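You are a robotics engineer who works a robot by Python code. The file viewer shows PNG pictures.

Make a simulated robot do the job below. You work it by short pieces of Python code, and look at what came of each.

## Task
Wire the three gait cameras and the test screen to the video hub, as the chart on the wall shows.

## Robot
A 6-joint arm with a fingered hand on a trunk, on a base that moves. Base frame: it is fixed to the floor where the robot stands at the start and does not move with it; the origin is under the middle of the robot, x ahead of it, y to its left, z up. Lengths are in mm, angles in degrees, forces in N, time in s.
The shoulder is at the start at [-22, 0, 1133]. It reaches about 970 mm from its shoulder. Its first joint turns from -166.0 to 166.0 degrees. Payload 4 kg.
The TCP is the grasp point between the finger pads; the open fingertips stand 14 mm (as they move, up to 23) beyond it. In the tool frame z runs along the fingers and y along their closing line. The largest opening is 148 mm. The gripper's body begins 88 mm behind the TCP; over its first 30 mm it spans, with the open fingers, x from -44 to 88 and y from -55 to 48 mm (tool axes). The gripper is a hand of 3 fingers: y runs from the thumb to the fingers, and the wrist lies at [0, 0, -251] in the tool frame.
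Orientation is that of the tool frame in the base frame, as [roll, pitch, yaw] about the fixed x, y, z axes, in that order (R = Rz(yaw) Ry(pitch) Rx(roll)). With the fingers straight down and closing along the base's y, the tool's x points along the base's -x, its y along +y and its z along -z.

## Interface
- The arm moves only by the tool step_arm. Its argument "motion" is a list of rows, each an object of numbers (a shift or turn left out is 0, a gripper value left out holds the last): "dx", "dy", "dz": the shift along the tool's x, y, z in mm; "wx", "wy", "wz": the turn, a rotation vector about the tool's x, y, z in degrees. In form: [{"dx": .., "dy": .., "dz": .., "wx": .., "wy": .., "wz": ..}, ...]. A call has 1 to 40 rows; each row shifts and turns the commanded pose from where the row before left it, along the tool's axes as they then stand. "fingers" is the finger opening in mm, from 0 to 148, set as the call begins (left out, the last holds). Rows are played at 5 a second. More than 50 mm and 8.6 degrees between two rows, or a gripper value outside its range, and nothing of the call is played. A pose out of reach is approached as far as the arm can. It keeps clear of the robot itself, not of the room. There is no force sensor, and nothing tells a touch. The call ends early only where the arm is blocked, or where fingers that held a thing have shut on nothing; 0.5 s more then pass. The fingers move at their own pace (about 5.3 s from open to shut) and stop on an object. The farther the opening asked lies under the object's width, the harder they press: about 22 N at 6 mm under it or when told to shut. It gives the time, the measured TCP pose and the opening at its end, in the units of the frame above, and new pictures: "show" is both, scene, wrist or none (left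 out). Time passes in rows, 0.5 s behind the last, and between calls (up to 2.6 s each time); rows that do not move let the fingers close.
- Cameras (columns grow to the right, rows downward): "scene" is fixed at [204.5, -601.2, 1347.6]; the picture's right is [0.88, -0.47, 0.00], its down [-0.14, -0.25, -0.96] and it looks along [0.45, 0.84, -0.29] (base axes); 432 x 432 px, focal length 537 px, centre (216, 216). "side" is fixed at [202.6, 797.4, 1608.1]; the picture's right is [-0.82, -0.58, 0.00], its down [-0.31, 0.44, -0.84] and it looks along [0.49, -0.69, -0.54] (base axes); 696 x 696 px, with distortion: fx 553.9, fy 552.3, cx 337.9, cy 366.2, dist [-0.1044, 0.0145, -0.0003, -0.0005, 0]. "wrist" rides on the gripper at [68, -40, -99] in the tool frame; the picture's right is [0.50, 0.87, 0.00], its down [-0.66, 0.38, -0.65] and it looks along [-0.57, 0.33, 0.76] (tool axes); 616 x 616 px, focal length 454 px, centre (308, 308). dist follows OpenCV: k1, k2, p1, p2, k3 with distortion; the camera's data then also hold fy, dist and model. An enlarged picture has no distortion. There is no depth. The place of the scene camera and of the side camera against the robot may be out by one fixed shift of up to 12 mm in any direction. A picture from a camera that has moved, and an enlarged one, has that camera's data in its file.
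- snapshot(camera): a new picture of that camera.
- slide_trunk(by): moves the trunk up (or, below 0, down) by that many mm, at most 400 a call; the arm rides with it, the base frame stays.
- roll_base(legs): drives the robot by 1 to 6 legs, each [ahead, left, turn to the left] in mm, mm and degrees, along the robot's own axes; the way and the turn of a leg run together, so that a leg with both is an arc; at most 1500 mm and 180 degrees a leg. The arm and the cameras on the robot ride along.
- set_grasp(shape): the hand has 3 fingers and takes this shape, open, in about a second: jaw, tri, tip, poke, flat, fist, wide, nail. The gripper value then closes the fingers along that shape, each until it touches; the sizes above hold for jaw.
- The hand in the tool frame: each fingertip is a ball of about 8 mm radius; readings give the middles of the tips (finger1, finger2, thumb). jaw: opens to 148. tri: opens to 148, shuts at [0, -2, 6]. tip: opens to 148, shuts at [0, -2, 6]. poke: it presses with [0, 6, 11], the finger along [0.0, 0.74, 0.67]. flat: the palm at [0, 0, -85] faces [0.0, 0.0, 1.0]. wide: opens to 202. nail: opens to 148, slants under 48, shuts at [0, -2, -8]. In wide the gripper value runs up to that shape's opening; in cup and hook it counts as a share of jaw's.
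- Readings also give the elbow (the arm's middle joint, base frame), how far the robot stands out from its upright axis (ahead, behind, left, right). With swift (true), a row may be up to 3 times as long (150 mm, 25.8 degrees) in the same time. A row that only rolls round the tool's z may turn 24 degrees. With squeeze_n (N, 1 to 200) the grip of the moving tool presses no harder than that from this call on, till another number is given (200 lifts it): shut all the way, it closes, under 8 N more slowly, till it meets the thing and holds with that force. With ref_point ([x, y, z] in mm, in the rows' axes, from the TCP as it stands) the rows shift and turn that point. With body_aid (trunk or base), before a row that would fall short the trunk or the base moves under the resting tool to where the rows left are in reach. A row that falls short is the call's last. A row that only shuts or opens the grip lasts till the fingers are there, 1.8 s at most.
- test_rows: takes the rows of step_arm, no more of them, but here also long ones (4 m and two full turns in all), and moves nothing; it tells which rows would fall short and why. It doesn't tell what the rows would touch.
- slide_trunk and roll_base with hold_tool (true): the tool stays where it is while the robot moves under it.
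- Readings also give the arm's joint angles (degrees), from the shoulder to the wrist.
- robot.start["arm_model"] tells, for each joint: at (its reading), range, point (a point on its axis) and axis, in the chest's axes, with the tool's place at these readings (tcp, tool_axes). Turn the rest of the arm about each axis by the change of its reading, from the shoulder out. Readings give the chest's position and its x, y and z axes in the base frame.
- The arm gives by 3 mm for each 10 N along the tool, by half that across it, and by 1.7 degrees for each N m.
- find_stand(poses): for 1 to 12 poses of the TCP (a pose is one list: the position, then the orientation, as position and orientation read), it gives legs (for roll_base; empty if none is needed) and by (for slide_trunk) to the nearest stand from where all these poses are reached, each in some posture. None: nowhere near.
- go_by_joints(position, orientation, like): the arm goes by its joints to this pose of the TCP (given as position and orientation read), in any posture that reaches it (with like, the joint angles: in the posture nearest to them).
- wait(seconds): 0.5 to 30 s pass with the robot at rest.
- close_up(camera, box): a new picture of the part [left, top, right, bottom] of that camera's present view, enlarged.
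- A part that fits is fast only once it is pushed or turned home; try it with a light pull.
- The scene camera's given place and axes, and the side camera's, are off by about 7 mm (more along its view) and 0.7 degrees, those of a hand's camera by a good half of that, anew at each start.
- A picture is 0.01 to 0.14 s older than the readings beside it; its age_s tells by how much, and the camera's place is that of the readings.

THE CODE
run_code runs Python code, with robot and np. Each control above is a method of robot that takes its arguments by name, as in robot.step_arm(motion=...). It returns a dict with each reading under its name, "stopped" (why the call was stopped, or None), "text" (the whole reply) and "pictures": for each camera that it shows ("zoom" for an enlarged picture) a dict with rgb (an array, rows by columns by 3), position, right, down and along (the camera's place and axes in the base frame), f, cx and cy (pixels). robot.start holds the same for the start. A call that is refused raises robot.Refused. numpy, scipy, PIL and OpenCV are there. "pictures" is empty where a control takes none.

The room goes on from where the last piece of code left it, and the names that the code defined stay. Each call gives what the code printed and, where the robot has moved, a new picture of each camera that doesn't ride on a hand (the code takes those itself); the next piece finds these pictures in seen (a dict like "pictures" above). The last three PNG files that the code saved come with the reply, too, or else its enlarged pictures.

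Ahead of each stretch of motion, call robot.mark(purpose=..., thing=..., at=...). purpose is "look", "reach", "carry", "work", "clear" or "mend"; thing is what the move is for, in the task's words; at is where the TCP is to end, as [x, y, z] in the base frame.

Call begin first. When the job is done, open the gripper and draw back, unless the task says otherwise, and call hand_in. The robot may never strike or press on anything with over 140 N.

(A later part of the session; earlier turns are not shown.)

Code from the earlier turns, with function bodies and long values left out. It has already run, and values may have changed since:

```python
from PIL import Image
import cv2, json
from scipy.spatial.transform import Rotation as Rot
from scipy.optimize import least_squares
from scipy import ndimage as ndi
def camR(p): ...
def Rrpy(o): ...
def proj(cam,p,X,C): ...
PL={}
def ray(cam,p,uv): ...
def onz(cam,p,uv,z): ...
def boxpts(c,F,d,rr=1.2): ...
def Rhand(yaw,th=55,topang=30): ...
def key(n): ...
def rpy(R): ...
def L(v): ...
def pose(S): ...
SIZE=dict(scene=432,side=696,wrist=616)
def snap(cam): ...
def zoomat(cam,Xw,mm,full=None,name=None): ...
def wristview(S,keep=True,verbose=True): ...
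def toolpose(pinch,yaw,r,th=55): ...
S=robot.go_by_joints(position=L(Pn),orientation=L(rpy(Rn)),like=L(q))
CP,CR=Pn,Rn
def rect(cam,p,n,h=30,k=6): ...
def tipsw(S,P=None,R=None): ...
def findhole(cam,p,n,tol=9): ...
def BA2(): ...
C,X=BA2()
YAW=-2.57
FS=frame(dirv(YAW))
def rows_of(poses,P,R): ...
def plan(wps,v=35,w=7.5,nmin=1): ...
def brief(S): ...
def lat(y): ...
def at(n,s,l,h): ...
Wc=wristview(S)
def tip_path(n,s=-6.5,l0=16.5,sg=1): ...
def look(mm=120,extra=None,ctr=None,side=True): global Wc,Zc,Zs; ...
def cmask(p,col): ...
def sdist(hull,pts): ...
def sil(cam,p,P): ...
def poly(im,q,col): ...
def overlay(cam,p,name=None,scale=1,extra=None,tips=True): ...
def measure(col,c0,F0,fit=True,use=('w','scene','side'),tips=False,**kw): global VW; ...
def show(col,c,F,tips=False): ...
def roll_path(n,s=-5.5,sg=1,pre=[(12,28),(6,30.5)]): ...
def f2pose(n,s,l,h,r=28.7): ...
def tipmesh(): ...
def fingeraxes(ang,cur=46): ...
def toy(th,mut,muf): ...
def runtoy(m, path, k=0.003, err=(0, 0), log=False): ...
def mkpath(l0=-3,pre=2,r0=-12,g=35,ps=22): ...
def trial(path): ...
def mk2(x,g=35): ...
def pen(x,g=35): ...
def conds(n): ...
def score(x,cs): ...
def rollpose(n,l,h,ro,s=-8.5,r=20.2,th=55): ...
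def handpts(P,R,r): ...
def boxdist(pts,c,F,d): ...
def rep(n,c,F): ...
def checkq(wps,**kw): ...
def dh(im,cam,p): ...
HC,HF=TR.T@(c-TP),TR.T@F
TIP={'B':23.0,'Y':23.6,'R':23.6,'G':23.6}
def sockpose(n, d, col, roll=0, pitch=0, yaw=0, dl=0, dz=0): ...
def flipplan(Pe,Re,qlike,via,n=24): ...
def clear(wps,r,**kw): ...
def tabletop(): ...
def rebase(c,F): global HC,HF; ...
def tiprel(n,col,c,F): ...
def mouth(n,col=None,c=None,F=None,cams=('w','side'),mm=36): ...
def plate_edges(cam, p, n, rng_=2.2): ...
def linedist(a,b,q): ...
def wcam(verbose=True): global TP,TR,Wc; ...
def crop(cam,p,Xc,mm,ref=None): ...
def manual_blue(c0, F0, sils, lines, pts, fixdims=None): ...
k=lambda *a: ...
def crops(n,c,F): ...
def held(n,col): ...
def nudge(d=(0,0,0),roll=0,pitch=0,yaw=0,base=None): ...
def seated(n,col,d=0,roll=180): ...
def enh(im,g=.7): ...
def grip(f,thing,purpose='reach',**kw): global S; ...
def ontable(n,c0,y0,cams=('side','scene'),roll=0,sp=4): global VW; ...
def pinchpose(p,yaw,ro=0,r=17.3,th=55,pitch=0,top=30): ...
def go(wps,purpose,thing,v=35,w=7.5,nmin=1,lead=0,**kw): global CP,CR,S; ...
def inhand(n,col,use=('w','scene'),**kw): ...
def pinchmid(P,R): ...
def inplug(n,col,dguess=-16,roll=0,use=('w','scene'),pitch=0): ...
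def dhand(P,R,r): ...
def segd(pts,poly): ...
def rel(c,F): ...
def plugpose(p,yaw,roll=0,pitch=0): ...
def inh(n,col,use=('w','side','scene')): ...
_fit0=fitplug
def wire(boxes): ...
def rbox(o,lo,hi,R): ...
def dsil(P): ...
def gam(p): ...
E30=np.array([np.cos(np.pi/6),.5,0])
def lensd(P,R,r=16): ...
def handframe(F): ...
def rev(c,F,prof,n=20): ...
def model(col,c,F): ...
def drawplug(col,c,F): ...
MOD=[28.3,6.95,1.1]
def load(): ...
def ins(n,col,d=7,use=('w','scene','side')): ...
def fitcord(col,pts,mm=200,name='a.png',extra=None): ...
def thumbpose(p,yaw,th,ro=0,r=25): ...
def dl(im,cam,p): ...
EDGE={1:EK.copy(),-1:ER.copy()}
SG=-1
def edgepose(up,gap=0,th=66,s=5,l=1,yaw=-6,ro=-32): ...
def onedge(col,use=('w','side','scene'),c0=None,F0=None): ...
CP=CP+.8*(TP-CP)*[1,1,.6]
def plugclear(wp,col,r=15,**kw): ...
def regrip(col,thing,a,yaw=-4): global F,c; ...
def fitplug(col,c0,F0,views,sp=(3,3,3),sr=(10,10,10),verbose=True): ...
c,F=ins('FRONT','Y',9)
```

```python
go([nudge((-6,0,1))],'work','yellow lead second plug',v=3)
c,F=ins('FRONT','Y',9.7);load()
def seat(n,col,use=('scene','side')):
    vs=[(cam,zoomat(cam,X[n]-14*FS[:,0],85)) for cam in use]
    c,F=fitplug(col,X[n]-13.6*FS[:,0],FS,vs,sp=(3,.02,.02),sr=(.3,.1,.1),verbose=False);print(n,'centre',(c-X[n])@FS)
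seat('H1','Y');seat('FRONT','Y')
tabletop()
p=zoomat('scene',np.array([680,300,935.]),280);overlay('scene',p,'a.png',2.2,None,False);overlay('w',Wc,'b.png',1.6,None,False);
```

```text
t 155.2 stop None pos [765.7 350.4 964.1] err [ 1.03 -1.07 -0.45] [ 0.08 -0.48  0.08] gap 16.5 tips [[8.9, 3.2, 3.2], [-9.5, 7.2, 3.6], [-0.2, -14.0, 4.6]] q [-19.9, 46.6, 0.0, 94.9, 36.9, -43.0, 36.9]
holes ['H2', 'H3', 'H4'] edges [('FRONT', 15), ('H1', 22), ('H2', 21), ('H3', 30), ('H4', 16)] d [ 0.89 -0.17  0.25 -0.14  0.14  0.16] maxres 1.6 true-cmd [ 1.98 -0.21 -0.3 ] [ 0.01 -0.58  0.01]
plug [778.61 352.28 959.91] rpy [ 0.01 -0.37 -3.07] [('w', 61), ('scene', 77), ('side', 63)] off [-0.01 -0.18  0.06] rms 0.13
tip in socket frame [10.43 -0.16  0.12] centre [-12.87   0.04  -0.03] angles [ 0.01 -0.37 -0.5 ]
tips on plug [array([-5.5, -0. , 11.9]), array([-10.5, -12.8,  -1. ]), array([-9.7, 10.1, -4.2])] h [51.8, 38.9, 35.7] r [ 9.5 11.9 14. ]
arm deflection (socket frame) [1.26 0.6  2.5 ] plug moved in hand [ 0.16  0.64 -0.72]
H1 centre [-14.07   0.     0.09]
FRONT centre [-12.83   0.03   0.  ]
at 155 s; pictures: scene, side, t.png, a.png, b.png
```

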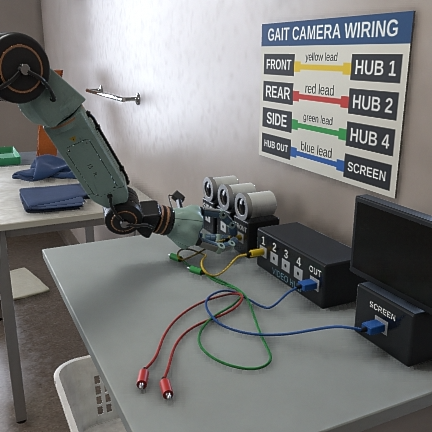

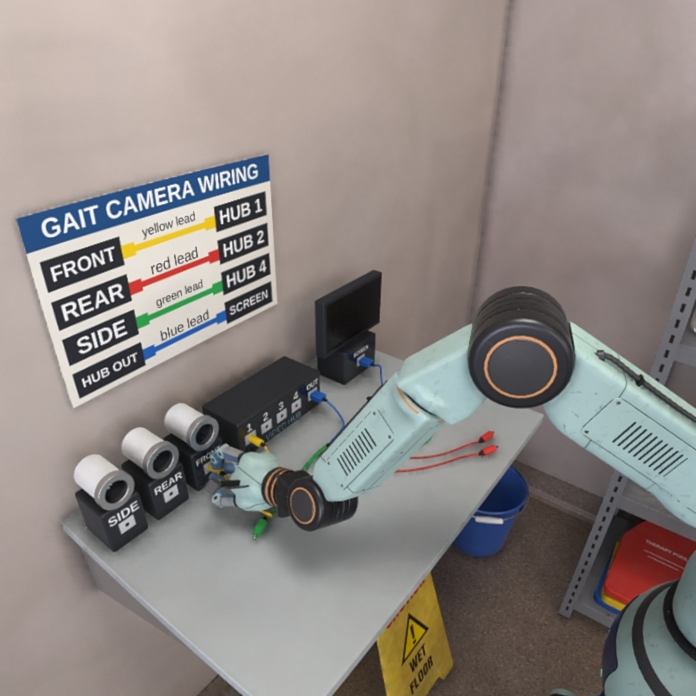

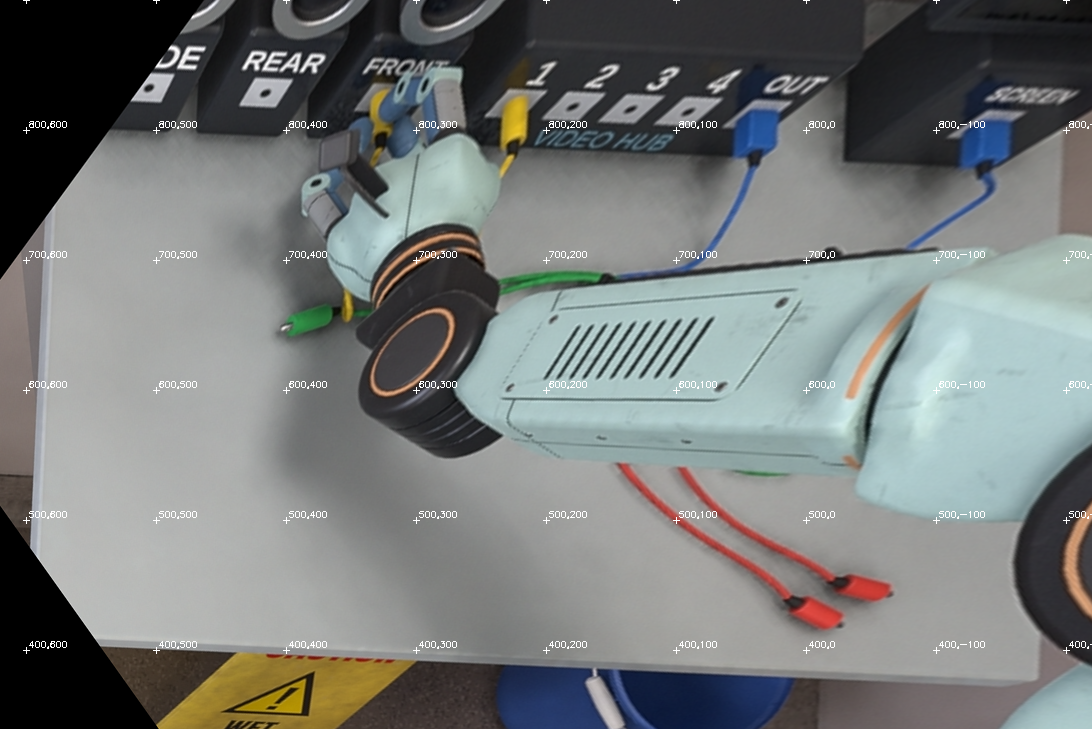

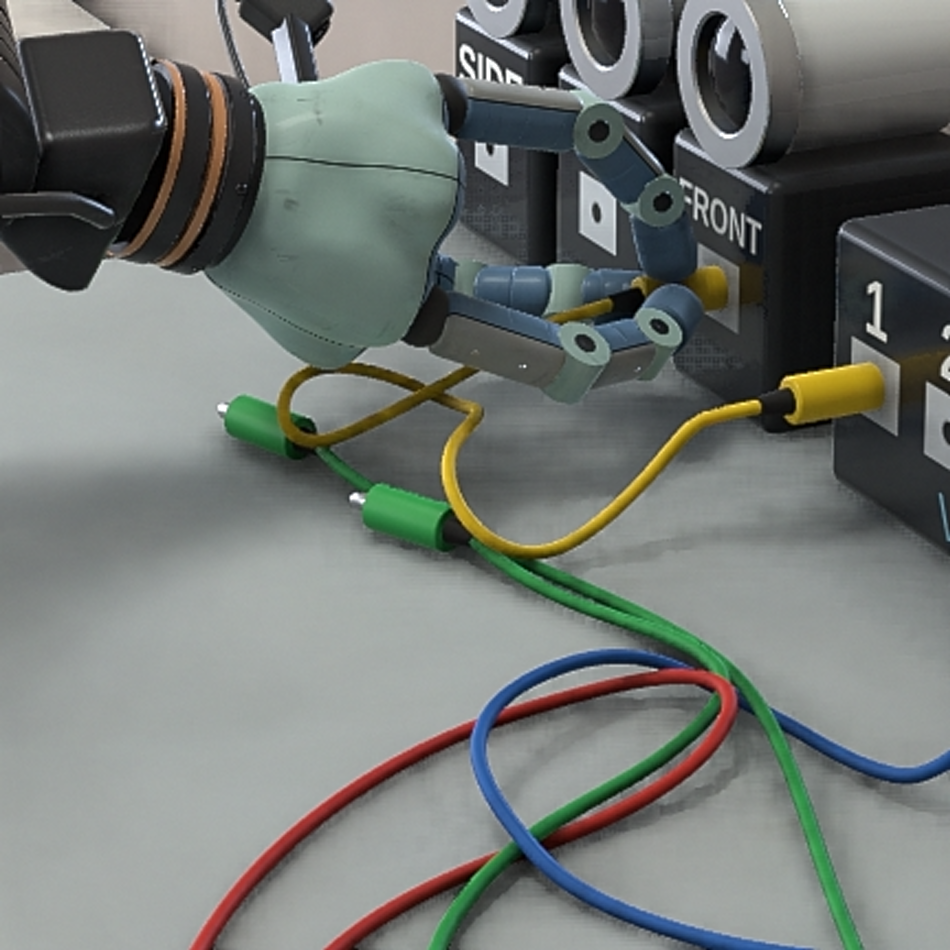

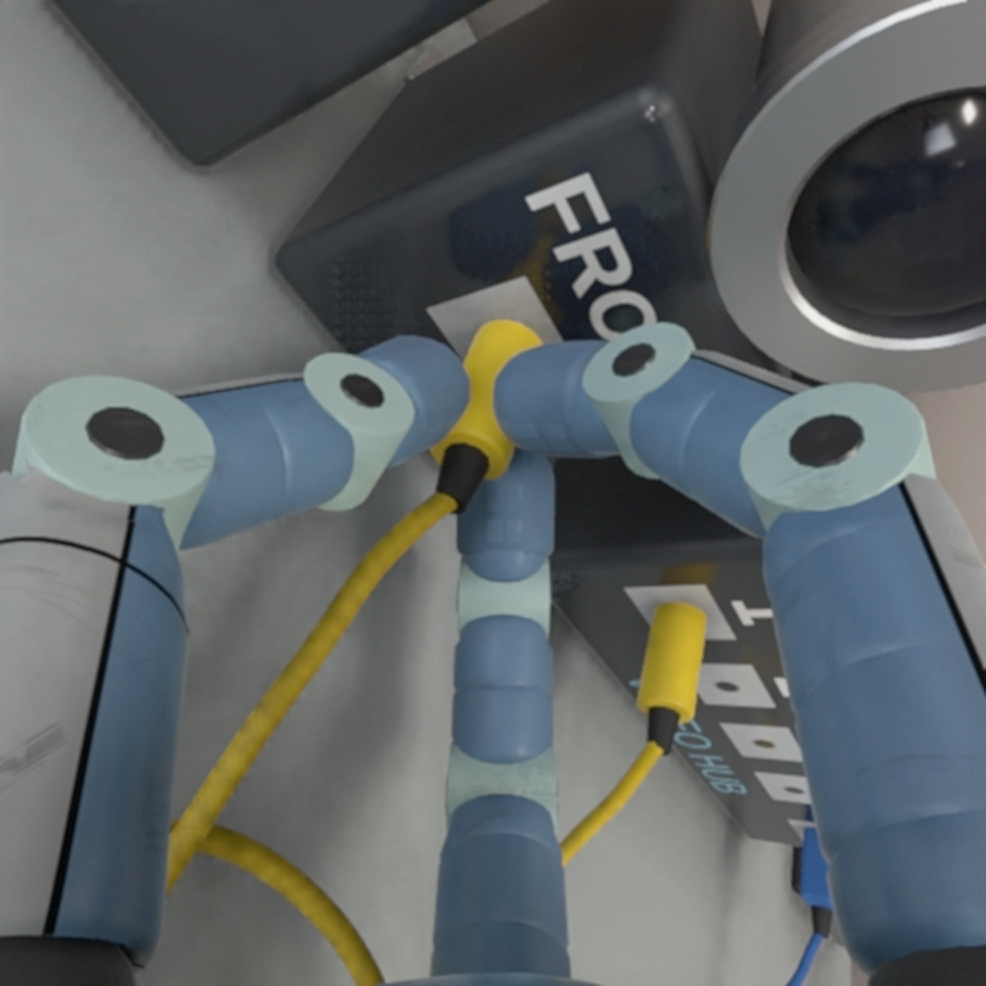

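```python
c,F=ontable('G2',(658,298),112,cams=('scene',))
c,F=ontable('G1',(651,385),108,cams=('scene','side'))
yw=PL['G1'][1]
wp=[nudge((-5,0,7)),nudge((-20,0,42),0,8,8),pinchpose((690,368,1005),55,r=16.5,th=54),pinchpose(at('G1',-8,0,65),yw,r=16.5,th=50)]
checkq(wp,v=22);plugclear(wp,'Y',r=22,v=22)
print(robot.test_rows(motion=plan(wp,v=22)[1])['text'])
print([np.round(P+R@[0,0,-251]) for P,R in plan(wp,v=22)[0]][::3])
```

```text
plug [658.31 299.34 927.  ] rpy [ -0.04  -1.71 115.37] [('scene', 145)] off [-0.11] rms 0.14
plug [651.68 385.37 926.68] rpy [  0.     0.92 106.92] [('scene', 69), ('side', 147)] off [-0.12 -0.13] rms 0.15
n 18 q end [  -1.   56.   51. -133.  -86.  121.] min [ -20.   32.   51. -133.  -86.   33.] max [  1.  56. 103.  38. -19. 123.] min|J6| 19.0
plug-hub [62.7, 63.2, 67.1, 72.8, 80.8, 90.5, 100.8, 109.9, 117.6, 124.1, 130.0, 135.8, 141.2, 146.4, 151.3, 155.9, 158.4, 159.3] 
finger-hub [57.2, 60.7, 65.1, 70.1, 75.6, 80.6, 85.0, 89.5, 92.9, 94.3, 93.8, 93.2, 93.0, 93.5, 94.3, 93.7, 92.7, 92.3] lens 25.0 monitor 293.3
every row is in reach
fingertips at the last pose, as now bent (base frame): [[650.0, 386.0, 999.0], [664.0, 382.0, 988.0], [643.0, 373.0, 986.0]]
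[array([ 529.,  373., 1058.]), array([ 526.,  326., 1137.]), array([ 536.,  254., 1156.]), array([ 573.,  202., 1163.]), array([ 627.,  180., 1164.]), array([ 692.,  187., 1159.])]
at 155 s; pictures: scene, side, m.png
```

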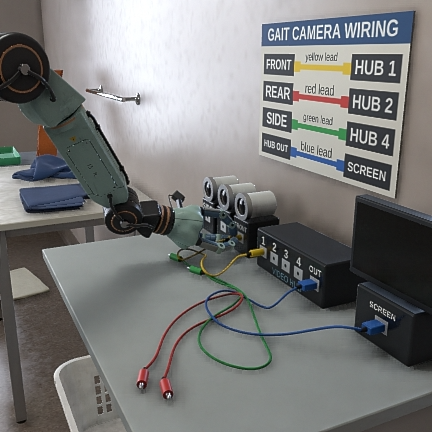

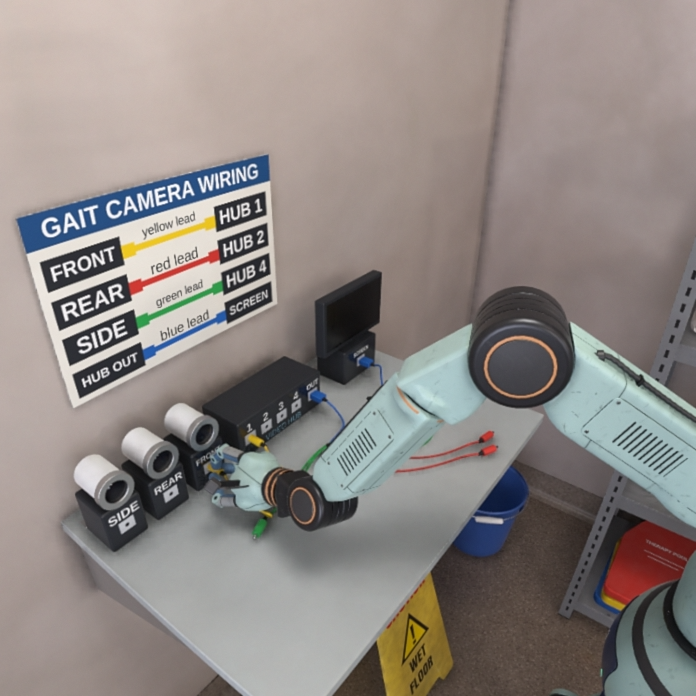

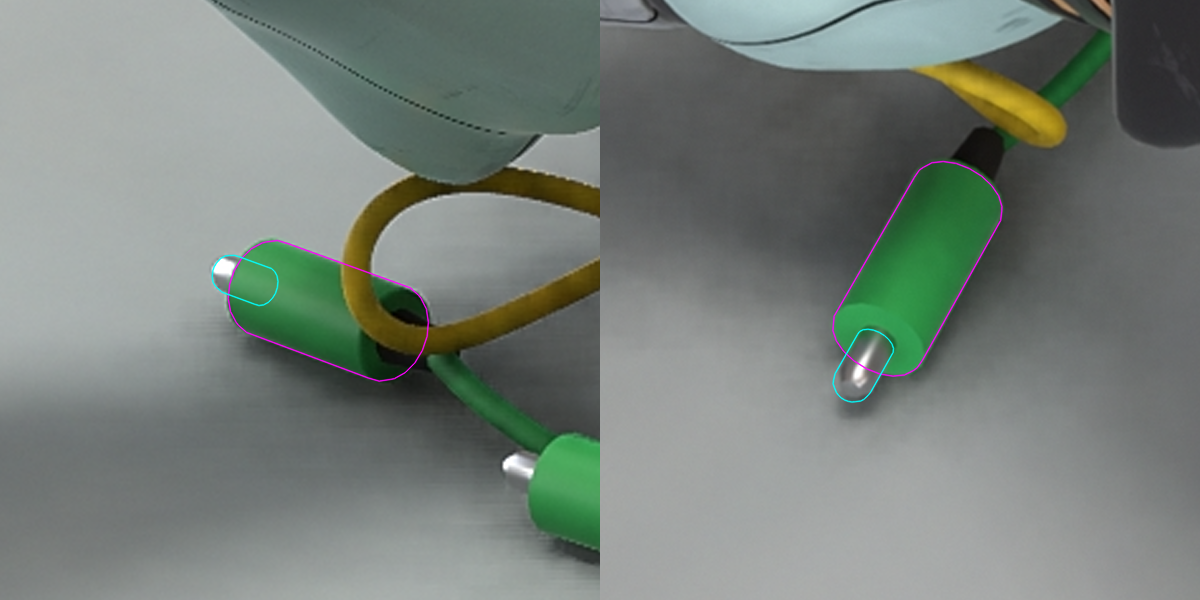

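```python
go(wp,'reach','green lead plug',v=22,lead=2,fingers=29)
wcam()
def model(col,c,F):
    if col=='B': return boxpts(c,F,(27.1,20.25,11.5))
    Ln,R,eb,ef=MOD;return rev(c,F,[(sg*(Ln/2-e+e*np.sin(a)),R-e+e*np.cos(a)) for sg,e in((-1,eb),(1,ef)) for a in(0,np.pi/4,np.pi/2)])
for MOD in([28.3,6.95,1.1,1.1],[28,7,1.6,.2],[28,7,1.,.2],[27.7,7,1.,.2]):
    print(MOD)
    for n in('H1','FRONT'):
        vs=[(cam,zoomat(cam,X[n]-14*FS[:,0],85)) for cam in('scene','side')]
        tiprel(n,'Y',*fitplug('Y',X[n]-13.6*FS[:,0],FS,vs,sp=(3,1,1),sr=(.3,5,5)))
overlay('w',Wc,'b.png',1.6,None,False)
P,R=pinchpose(at('G1',-8,0,9),PL['G1'][1],r=16.5,th=52)
ims=[cv2.resize(overlay(cam,zoomat(cam,np.array([690,330,935.]),240),None,900/SIZE[cam],dhand(P,R,18.5),False),(900,900)) for cam in('scene','side')]
Image.fromarray(np.hstack(ims)).save('a.png')
```

```text
t 160.3 stop None pos [654.3 377.7 992.8] err [ 0.5  -0.69 -2.38] [ 0.1  -0.13  0.01] gap 29.0 tips [[19.5, 12.2, 5.9], [-19.6, 10.5, 4.4], [0.0, -21.3, 5.9]] q [-0.5, 56.5, 0.0, 51.4, -132.4, -85.6, 120.6]
holes ['SIDE', 'REAR'] edges [('SIDE', 28), ('REAR', 36)] d [-0.51  1.38 -0.09 -0.17  0.05  0.05] maxres 2.3 true-cmd [ 0.47 -0.88 -2.48] [ 0.19 -0.16 -0.22]
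[28.3, 6.95, 1.1, 1.1]
plug [773.46 256.07 959.79] rpy [ 0.04 -1.48 -5.75] [('scene', 189), ('side', 48)] off [0.15 0.05] rms 0.19
tip in socket frame [ 9.46 -0.67  0.5 ] centre [-13.8    0.62  -0.11] angles [ 0.04 -1.48 -3.18]
plug [777.87 352.23 959.83] rpy [-0.   -0.38 -2.05] [('scene', 174), ('side', 205)] off [0.11 0.3 ] rms 0.2
tip in socket frame [9.69 0.17 0.06] centre [-13.61  -0.04  -0.1 ] angles [-0.   -0.38  0.52]
[28, 7, 1.6, 0.2]
plug [773.1  255.92 959.87] rpy [ 0.03 -1.3  -5.07] [('scene', 185), ('side', 48)] off [0.11 0.02] rms 0.19
tip in socket frame [ 9.13 -0.56  0.5 ] centre [-14.15   0.46  -0.03] angles [ 0.03 -1.3  -2.5 ]
plug [777.52 352.24 959.84] rpy [-0.   -0.51 -2.04] [('scene', 172), ('side', 205)] off [0.08 0.25] rms 0.21
tip in socket frame [9.34 0.17 0.11] centre [-13.96  -0.04  -0.09] angles [-0.   -0.51  0.53]
[28, 7, 1.0, 0.2]
plug [773.1  255.9  959.88] rpy [ 0.03 -1.27 -4.91] [('scene', 186), ('side', 48)] off [0.1  0.02] rms 0.18
tip in socket frame [ 9.12 -0.51  0.5 ] centre [-14.15   0.44  -0.02] angles [ 0.03 -1.27 -2.34]
plug [777.62 352.24 959.83] rpy [-0.   -0.32 -2.06] [('scene', 174), ('side', 205)] off [0.06 0.21] rms 0.19
tip in socket frame [9.44 0.16 0.03] centre [-13.86  -0.04  -0.1 ] angles [-0.   -0.32  0.51]
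[27.7, 7, 1.0, 0.2]
plug [773.25 255.92 959.87] rpy [ 0.03 -1.33 -5.09] [('scene', 186), ('side', 48)] off [0.1  0.02] rms 0.17
tip in socket frame [ 9.27 -0.57  0.51] centre [-14.     0.46  -0.03] angles [ 0.03 -1.33 -2.52]
plug [777.71 352.22 959.83] rpy [-0.   -0.41 -2.05] [('scene', 174), ('side', 205)] off [0.07 0.24] rms 0.2
tip in socket frame [9.53 0.16 0.06] centre [-13.77  -0.05  -0.1 ] angles [-0.   -0.41  0.52]
at 160 s; pictures: scene, side, b.png, a.png
```

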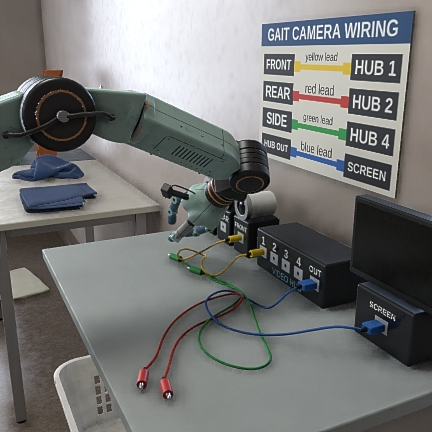

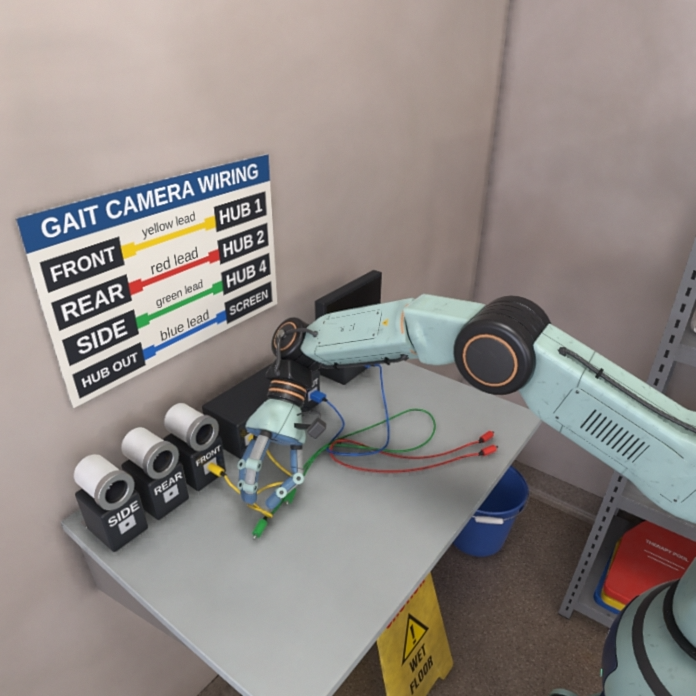

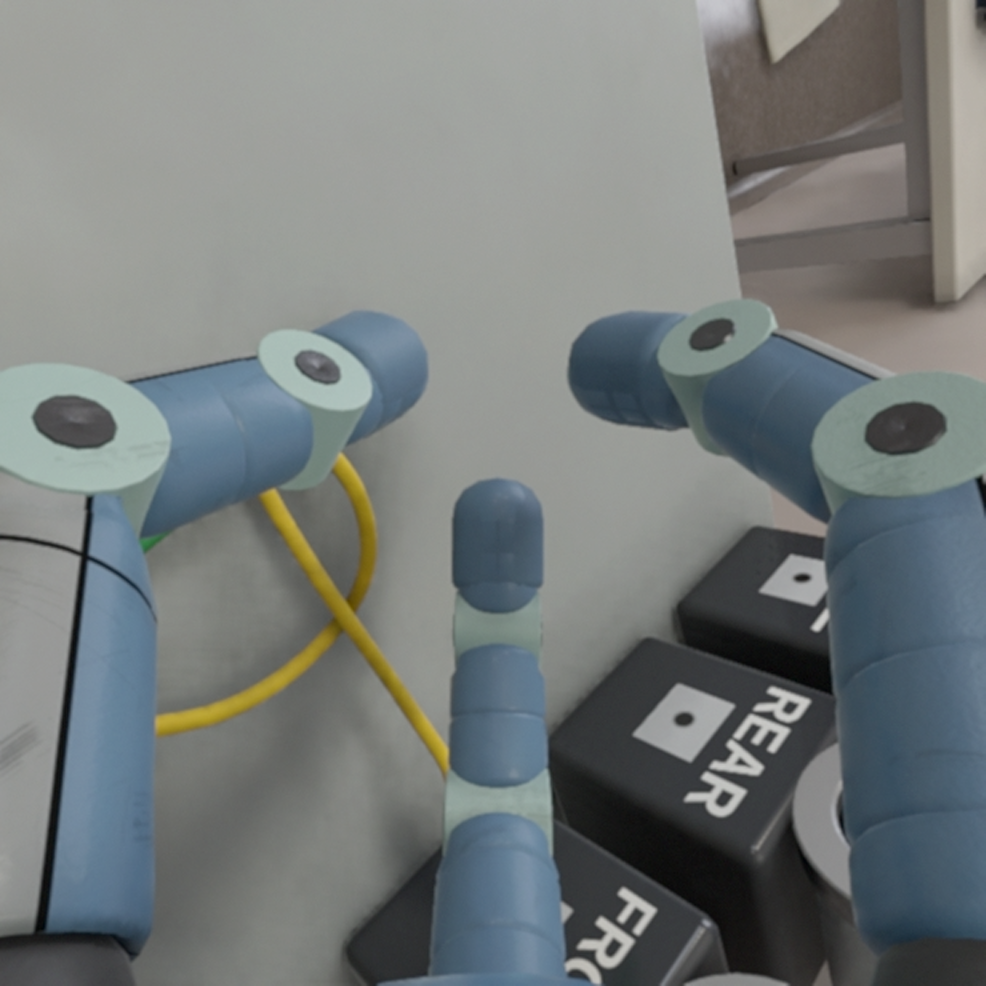

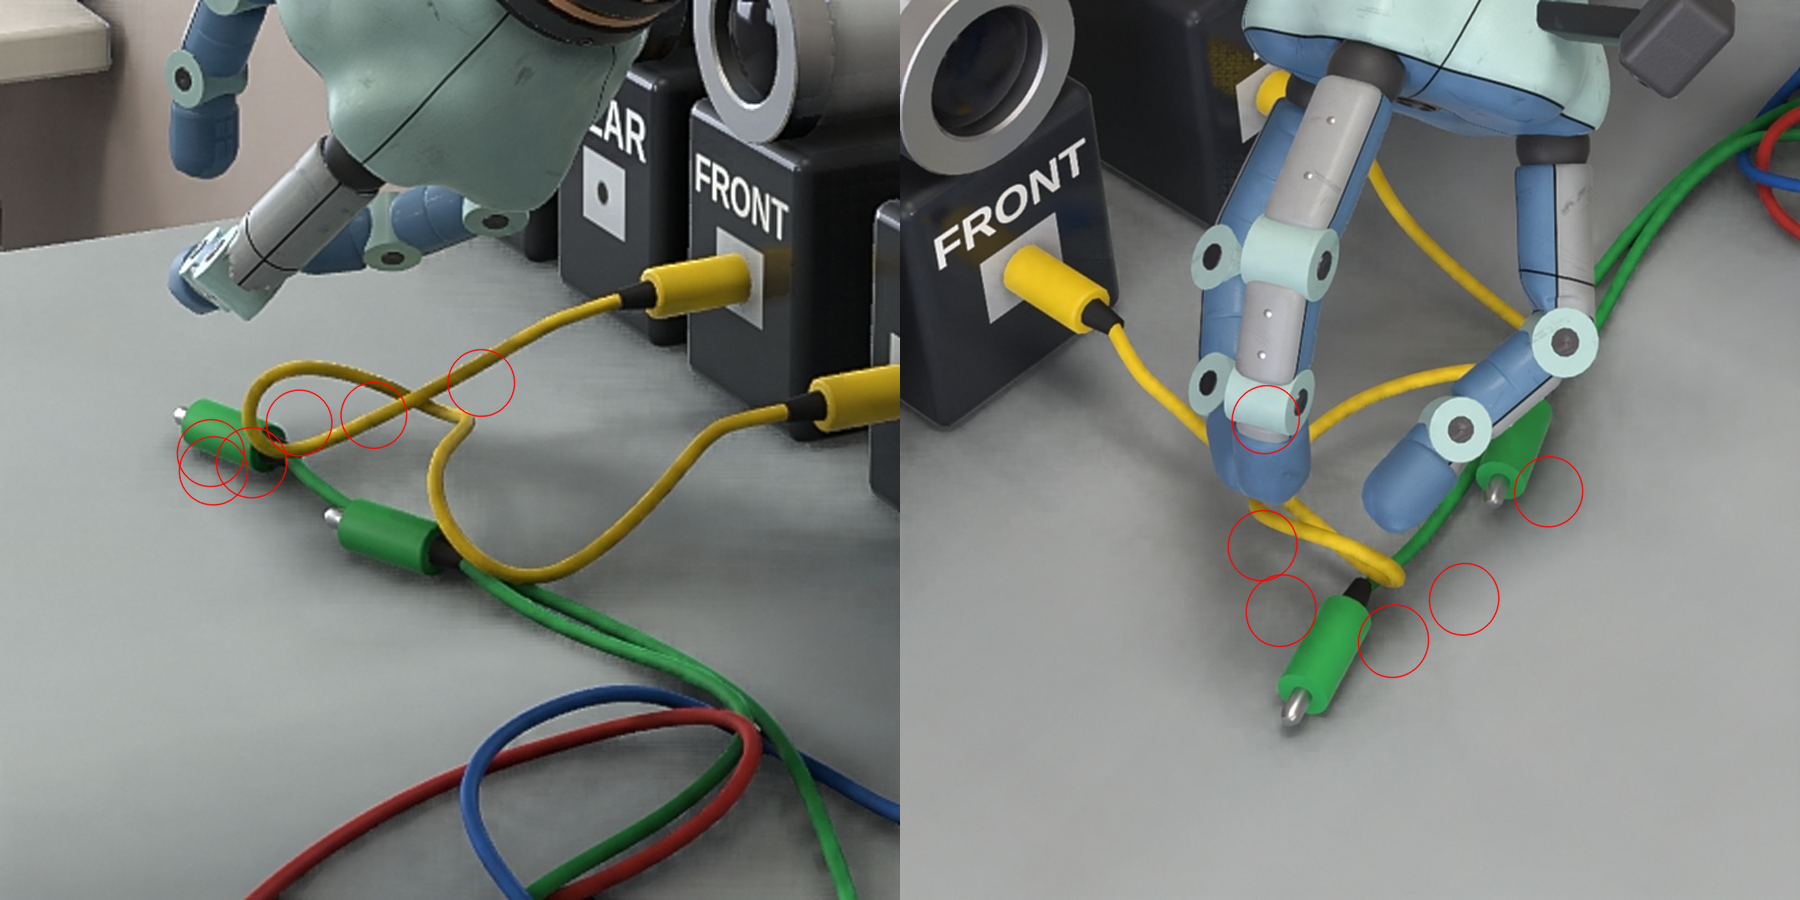

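```python
MOD=[27.8,7,1.,.2]
for k_ in 'YRG': TIP[k_]=23.2
ps=zoomat('scene',np.array([690,330,935.]),240);pd=zoomat('side',np.array([690,330,935.]),240)
def tri2(obs):
    A_=np.zeros((3,3));b=np.zeros(3);rs=[ray(*o) for o in obs]
    for o,d in rs: d=d/np.linalg.norm(d);M=np.eye(3)-np.outer(d,d);A_+=M;b+=M@o
    x=np.linalg.solve(A_,b);return x,[float(round(np.linalg.norm(np.cross(x-o,d/np.linalg.norm(d))),1)) for o,d in rs]
# walk each scene ray and find where side/wrist see the cord
def depthscan(col,uvs,ps,others,k):
    Ds=[(cam,p,ndi.distance_transform_edt(~cmask(p,col))-ndi.distance_transform_edt(cmask(p,col))) for cam,p in others]
    for uv in uvs:
        zs=np.arange(922,975,.25);P=np.array([onz('scene',ps,np.array(uv)/k,z) for z in zs]);out=[]
        for cam,p,D in Ds:
            d=ndi.map_coordinates(D,(proj(cam,p,P,C)-.5)[:,::-1].T,order=1,cval=99);l,n=ndi.label(d<0)
            out.append((cam,[P[l==i].mean(0).round(0).tolist() for i in range(1,n+1)]))
        print(uv,out)
depthscan('Y',[(560,322),(480,368),(400,405),(340,435),(290,452),(248,410),(300,367),(370,380),(450,410),(470,425),(440,460),(440,520),(480,565),(530,577),(600,550),(680,470)],ps,[('side',pd),('w',Wc)],900/432)
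```

```text
(560, 322) [('side', [[738.0, 359.0, 954.0]]), ('w', [[738.0, 358.0, 954.0]])]
(480, 368) [('side', [[679.0, 293.0, 972.0]]), ('w', [[714.0, 360.0, 944.0]])]
(400, 405) [('side', [[692.0, 364.0, 935.0], [666.0, 312.0, 958.0]]), ('w', [[694.0, 368.0, 934.0], [689.0, 359.0, 938.0]])]
(340, 435) [('side', [[671.0, 358.0, 932.0]]), ('w', [[682.0, 381.0, 923.0], [671.0, 359.0, 932.0]])]
(290, 452) [('side', [[656.0, 358.0, 931.0]]), ('w', [])]
(248, 410) [('side', [[647.0, 365.0, 942.0]]), ('w', [])]
(300, 367) [('side', [[664.0, 370.0, 949.0]]), ('w', [[665.0, 371.0, 949.0], [656.0, 351.0, 957.0]])]
(370, 380) [('side', [[685.0, 369.0, 942.0], [682.0, 363.0, 945.0]]), ('w', [[685.0, 369.0, 942.0], [678.0, 355.0, 948.0]])]
(450, 410) [('side', [[689.0, 329.0, 946.0], [669.0, 289.0, 963.0]]), ('w', [[706.0, 362.0, 932.0], [697.0, 343.0, 940.0], [684.0, 319.0, 950.0]])]
(470, 425) [('side', [[694.0, 326.0, 942.0], [673.0, 286.0, 960.0]]), ('w', [[714.0, 365.0, 926.0], [696.0, 332.0, 940.0]])]
(440, 460) [('side', [[696.0, 349.0, 924.0]]), ('w', [])]
(440, 520) [('side', []), ('w', [])]
(480, 565) [('side', []), ('w', [])]
(530, 577) [('side', []), ('w', [])]
(600, 550) [('side', [[698.0, 262.0, 930.0]]), ('w', [])]
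(680, 470) [('side', [[723.0, 265.0, 945.0]]), ('w', [])]
at 160 s; pictures: 1446_zoom.png, 1448_zoom.png
```

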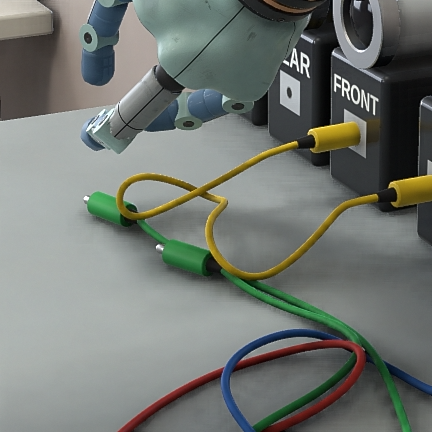

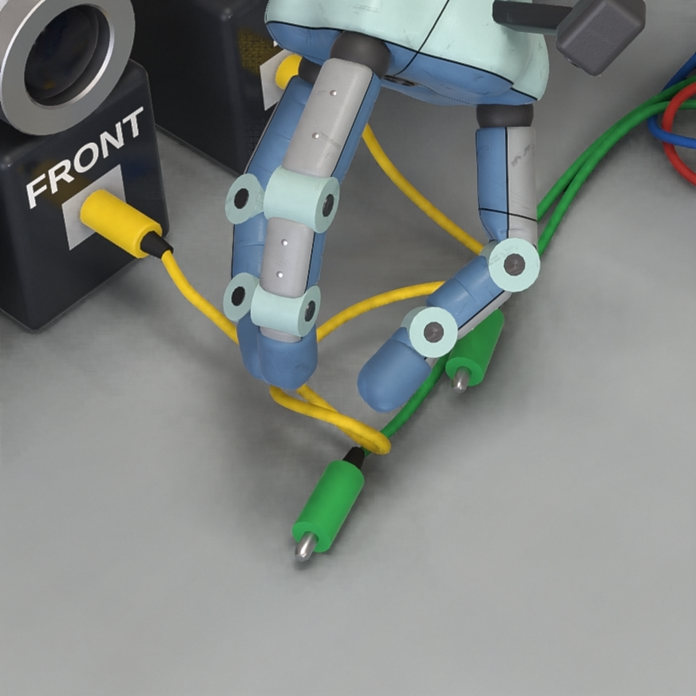

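```python
def topz(cam,cen,mm,name,z=920,s=5):
    p=zoomat(cam,np.array([cen[0],cen[1],z]),mm*1.3);n=int(mm*s)
    u=(np.arange(n)-n/2+.5)/s;G=np.array([cen[0],cen[1],z])+(-u)[:,None,None]*FS[:,0]+(-u)[None,:,None]*FS[:,1]
    uv=(proj(cam,p,G,C)-.5).astype(np.float32);im=cv2.remap(np.asarray(p['rgb']).astype(np.uint8),uv[...,0],uv[...,1],cv2.INTER_CUBIC)
    for k in range(-5,6):
        cv2.drawMarker(im,(int(n/2+k*10*s),n//2),(255,0,0),0,6 if k else 16);cv2.drawMarker(im,(n//2,int(n/2+k*10*s)),(255,0,0),0,6)
    return im
Image.fromarray(np.vstack([np.hstack([topz(cam,cen,100,None) for cen in((690,585),(410,595),(388,0))]) for cam in('side','scene')])).save('a.png')
ims=[cv2.resize(overlay(cam,zoomat(cam,np.array(k,float),130),None,1,None,False),(600,600)) for cam,k in(('side',(410,595,915)),('scene',(410,595,915)),('scene',(380,-150,915)))]
Image.fromarray(np.hstack(ims)).save('b.png')
```

```text
Traceback (most recent call last):
  File "code123", line 4, in topz
    uv=(proj(cam,p,G,C)-.5).astype(np.float32);im=cv2.remap(np.asarray(p['rgb']).astype(np.uint8),uv[...,0],uv[...,1],cv2.INTER_CUBIC)
        ~~~~^^^^^^^^^^^
  File "code10", line 32, in proj
    o,R=campose(cam,p,C); v=(np.asarray(X,float)-o)@R
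        ~~~~~~~^^^^^^^^^
  File "code10", line 29, in campose
    c=C[cam]; R=camR(p)
                ~~~~^^^
  File "code7", line 7, in camR
    M=np.array([p['right'],p['down'],p['along']],float).T
                ~^^^^^^^^^
TypeError: 'NoneType' object is not subscriptable
at 160 s; pictures: 1450_zoom.png
```

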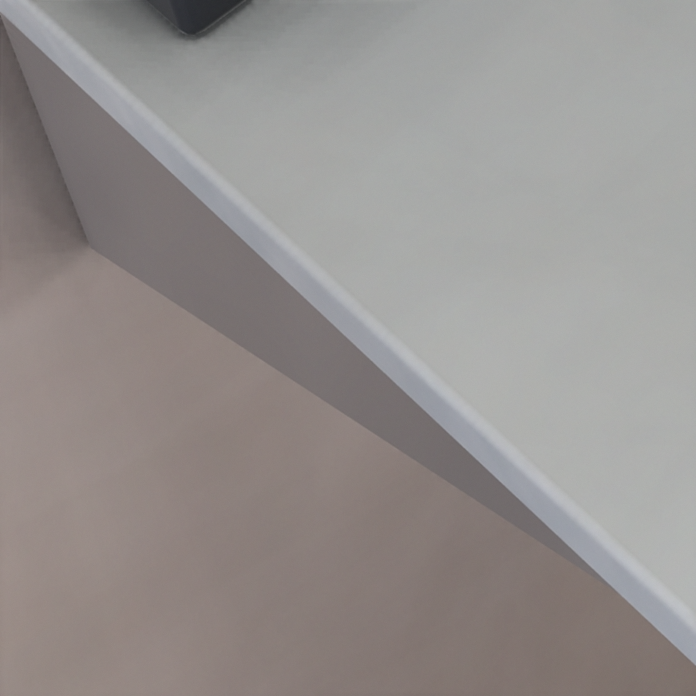

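```python
Image.fromarray(np.vstack([np.hstack([topz(cam,cen,100,None) for cen in((640,583),(403,400),(388,0))]) for cam in('side','scene')])).save('a.png')
ims=[cv2.resize(overlay(cam,zoomat(cam,np.array(k,float),130),None,1,None,False),(600,600)) for cam,k in(('side',(380,-175,915)),('scene',(410,595,915)),('scene',(388,0,915)))]
Image.fromarray(np.hstack(ims)).save('b.png')
print([onz('w',Wc,np.array(u)/1.6,920).round(1) for u in((697,0),(716,200),(735,380),(766,490))])
```

```text
[array([595.8, 583. , 920. ]), array([662.3, 572.7, 920. ]), array([734.3, 563. , 920. ]), array([794.9, 571.2, 920. ])]
at 160 s; pictures: a.png, b.png
```

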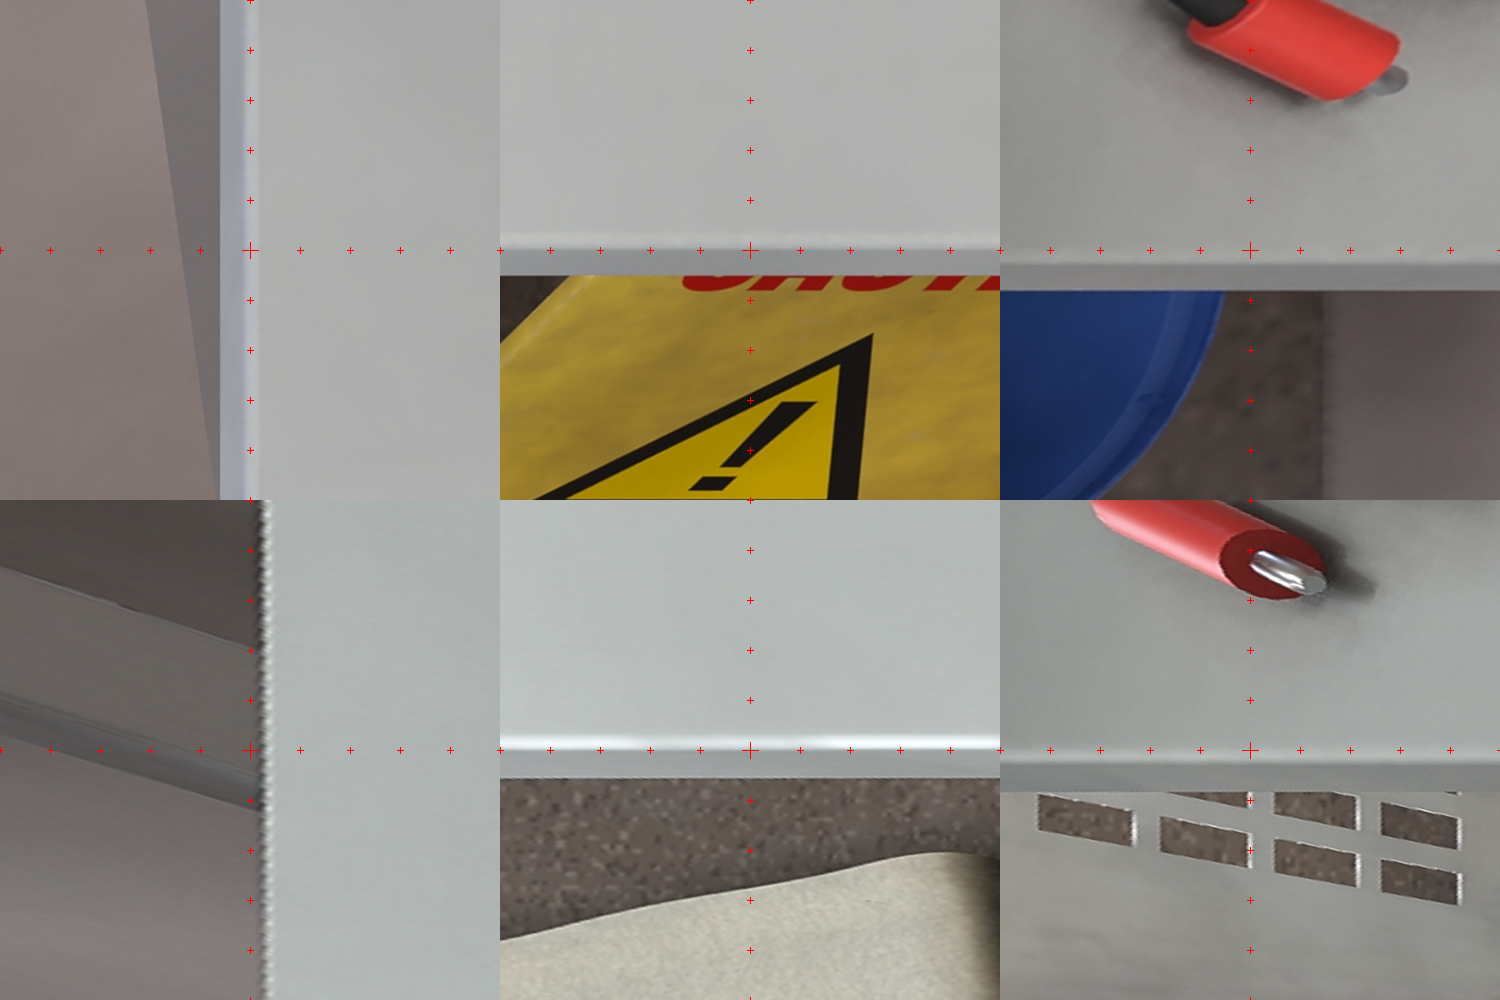

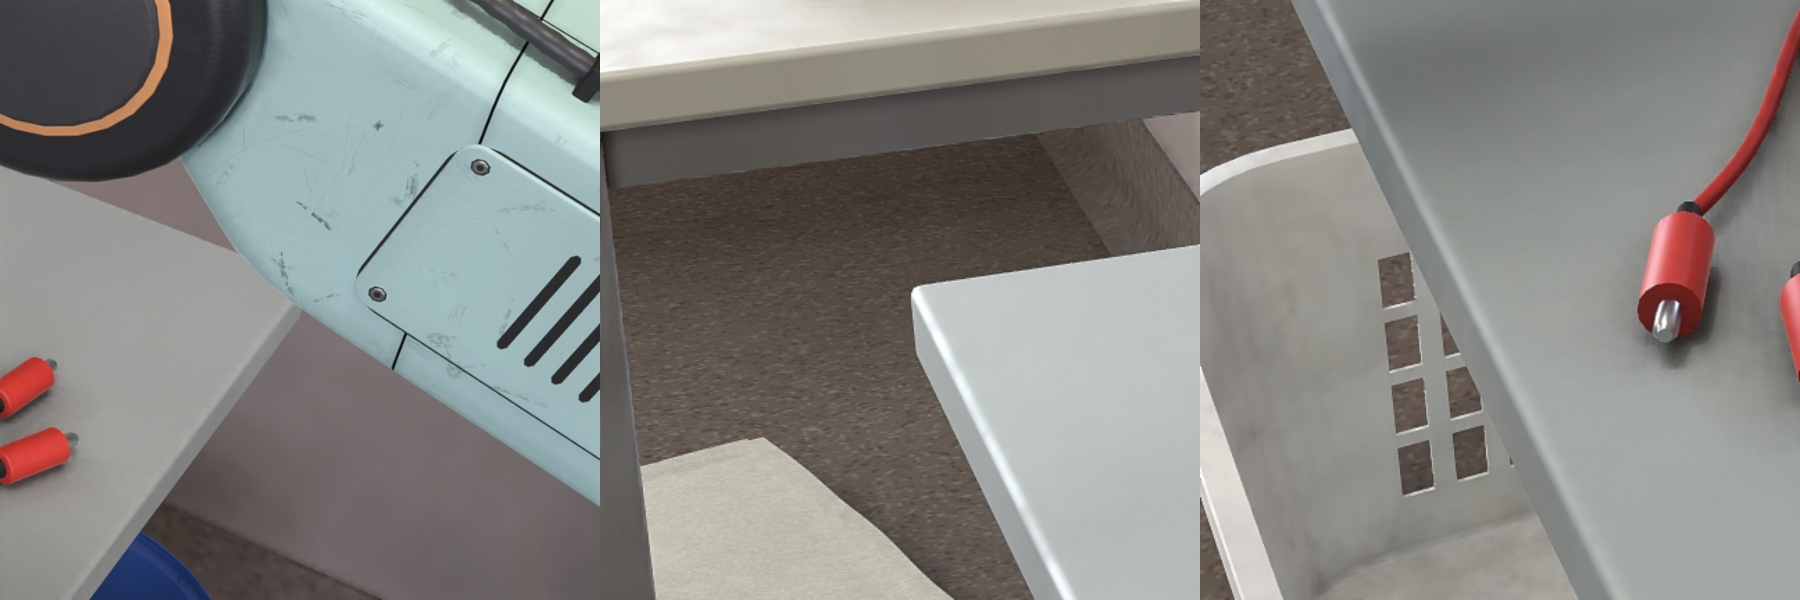

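```python
FF=Rrpy([0,0,YAW-90])
REST={'hubL':(EDGE[1],FS,1),'hubR':(EDGE[-1],FS,-1),'tabL':(np.array([640,583.7,920.])+45*FS[:,0],FS,1),'tabF':(np.array([385.3,0,920.]),FF,-1)}
def userest(k,shift=0):
    global EO,EF,SG
    EO,EF,SG=REST[k];EO=EO+shift*EF[:,0]
def edgepose(up,gap=0,th=66,s=5,l=1,yaw=-4,ro=-32):
    Fh=EF@Rrpy([ro*SG,0,yaw*SG]);R=Fh@Rhand(0,th,30)
    return EO+EF@[s,l*SG,7+gap]+up*Fh[:,2]-R@(-E30*8+[0,0,5.3]),R
def onedge(col,use=('w','side','scene'),c0=None,F0=None):
    c,F=measure(col,CP+CR@HC if c0 is None else c0,CR@HF if F0 is None else F0,use=use,sp=(3,3,3),sr=(.3,12,12),tips=True);F=handframe(F);rel(c,F)
    m=pinchmid(TP,TR);a=c+F[:,0]*((m-c)@F[:,0])
    print('axis at pinch vs edge',(a-EO)@EF,'angles',np.array(rpy(EF.T@F)),'tips vs edge',[np.round((t-EO)@EF,1) for t in tipsw(S,TP,TR)],'theta',90-np.degrees(np.arctan2(F[:,0]@TR@E30,F[:,0]@TR[:,2])).round(1));return c,F,a
def regrip(col,thing,a,yaw=-4,l=.7):
    global c,F
    Fh=EF@Rrpy([-32*SG,0,yaw*SG])
    go([(CP+EO+EF@[6,l*SG,6.8]-a,CR)],'carry',thing,v=4)
    go([(CP-9.3*Fh[:,2],CR)],'reach',thing,v=4,fingers=17.5)
    F0=EF@Rrpy([-32*SG,0,-3*SG]);c,F,a=onedge(col,c0=EO+EF@[6,-SG,7]+9*F0[:,0],F0=F0)
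    t_=np.array([F.T@(t-c) for t in tipsw(S,TP,TR)])
    if t_[1:,2].mean()<-3 and -13<t_[1:,0].mean()<-5 and abs(t_[1,0]-t_[2,0])<6:
        grip(6,thing,squeeze_n=22);c,F,a=onedge(col,c0=c,F0=F);return True
CP=CP+.8*(TP-CP);yw=PL['G1'][1]
wp=[pinchpose(at('G1',6,0,44),yw,r=16.5,th=50),pinchpose(at('G1',6,0,25),yw,r=16.5,th=50),pinchpose(at('G1',-8,0,17),yw,r=16.5,th=51)]
go(wp,'reach','green lead plug',v=10,fingers=22.5)
wcam();c,F=ontable('G1',PL['G1'][0],yw,cams=('w','side','scene'));rel(c,F)
def look2(cen,mm=200,extra=None,name='a.png'):
    Image.fromarray(np.hstack([overlay(cam,zoomat(cam,np.array(cen,float),mm),None,800/SIZE[cam],extra,False) for cam in('scene','side')]+[overlay('w',Wc,None,800/616,extra,False)])).save(name)
look2((675,360,935))
```

```text
t 162.2 stop None pos [653.6 378.9 947.9] err [-0.25  0.68  0.71] [-0.05 -0.09 -0.06] gap 21.4 tips [[15.2, 9.9, 6.7], [-15.9, 9.7, 6.1], [-1.4, -18.9, 5.9]] q [-0.4, 60.7, 0.0, 50.9, -131.5, -83.6, 117.7]
holes ['REAR'] edges [('REAR', 21)] d [-0.44  0.86  0.13 -0.14 -0.03  0.1 ] maxres 1.4 true-cmd [0.43 0.23 1.18] [-0.07 -0.13 -0.25]
plug [650.11 385.13 927.12] rpy [ -0.     0.15 107.86] [('w', 46), ('side', 130), ('scene', 0)] off [ 0.06 -0.14  0.  ] rms 0.2
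tips on plug [array([ 8.9, -3.2, 31.1]), array([ -8.9, -18.3,  10.5]), array([-9.5, 13.8,  9.2])] h [38.2, 17.6, 16.3] r [18.1 18.6 19. ]
at 162 s; pictures: scene, side, m.png
```

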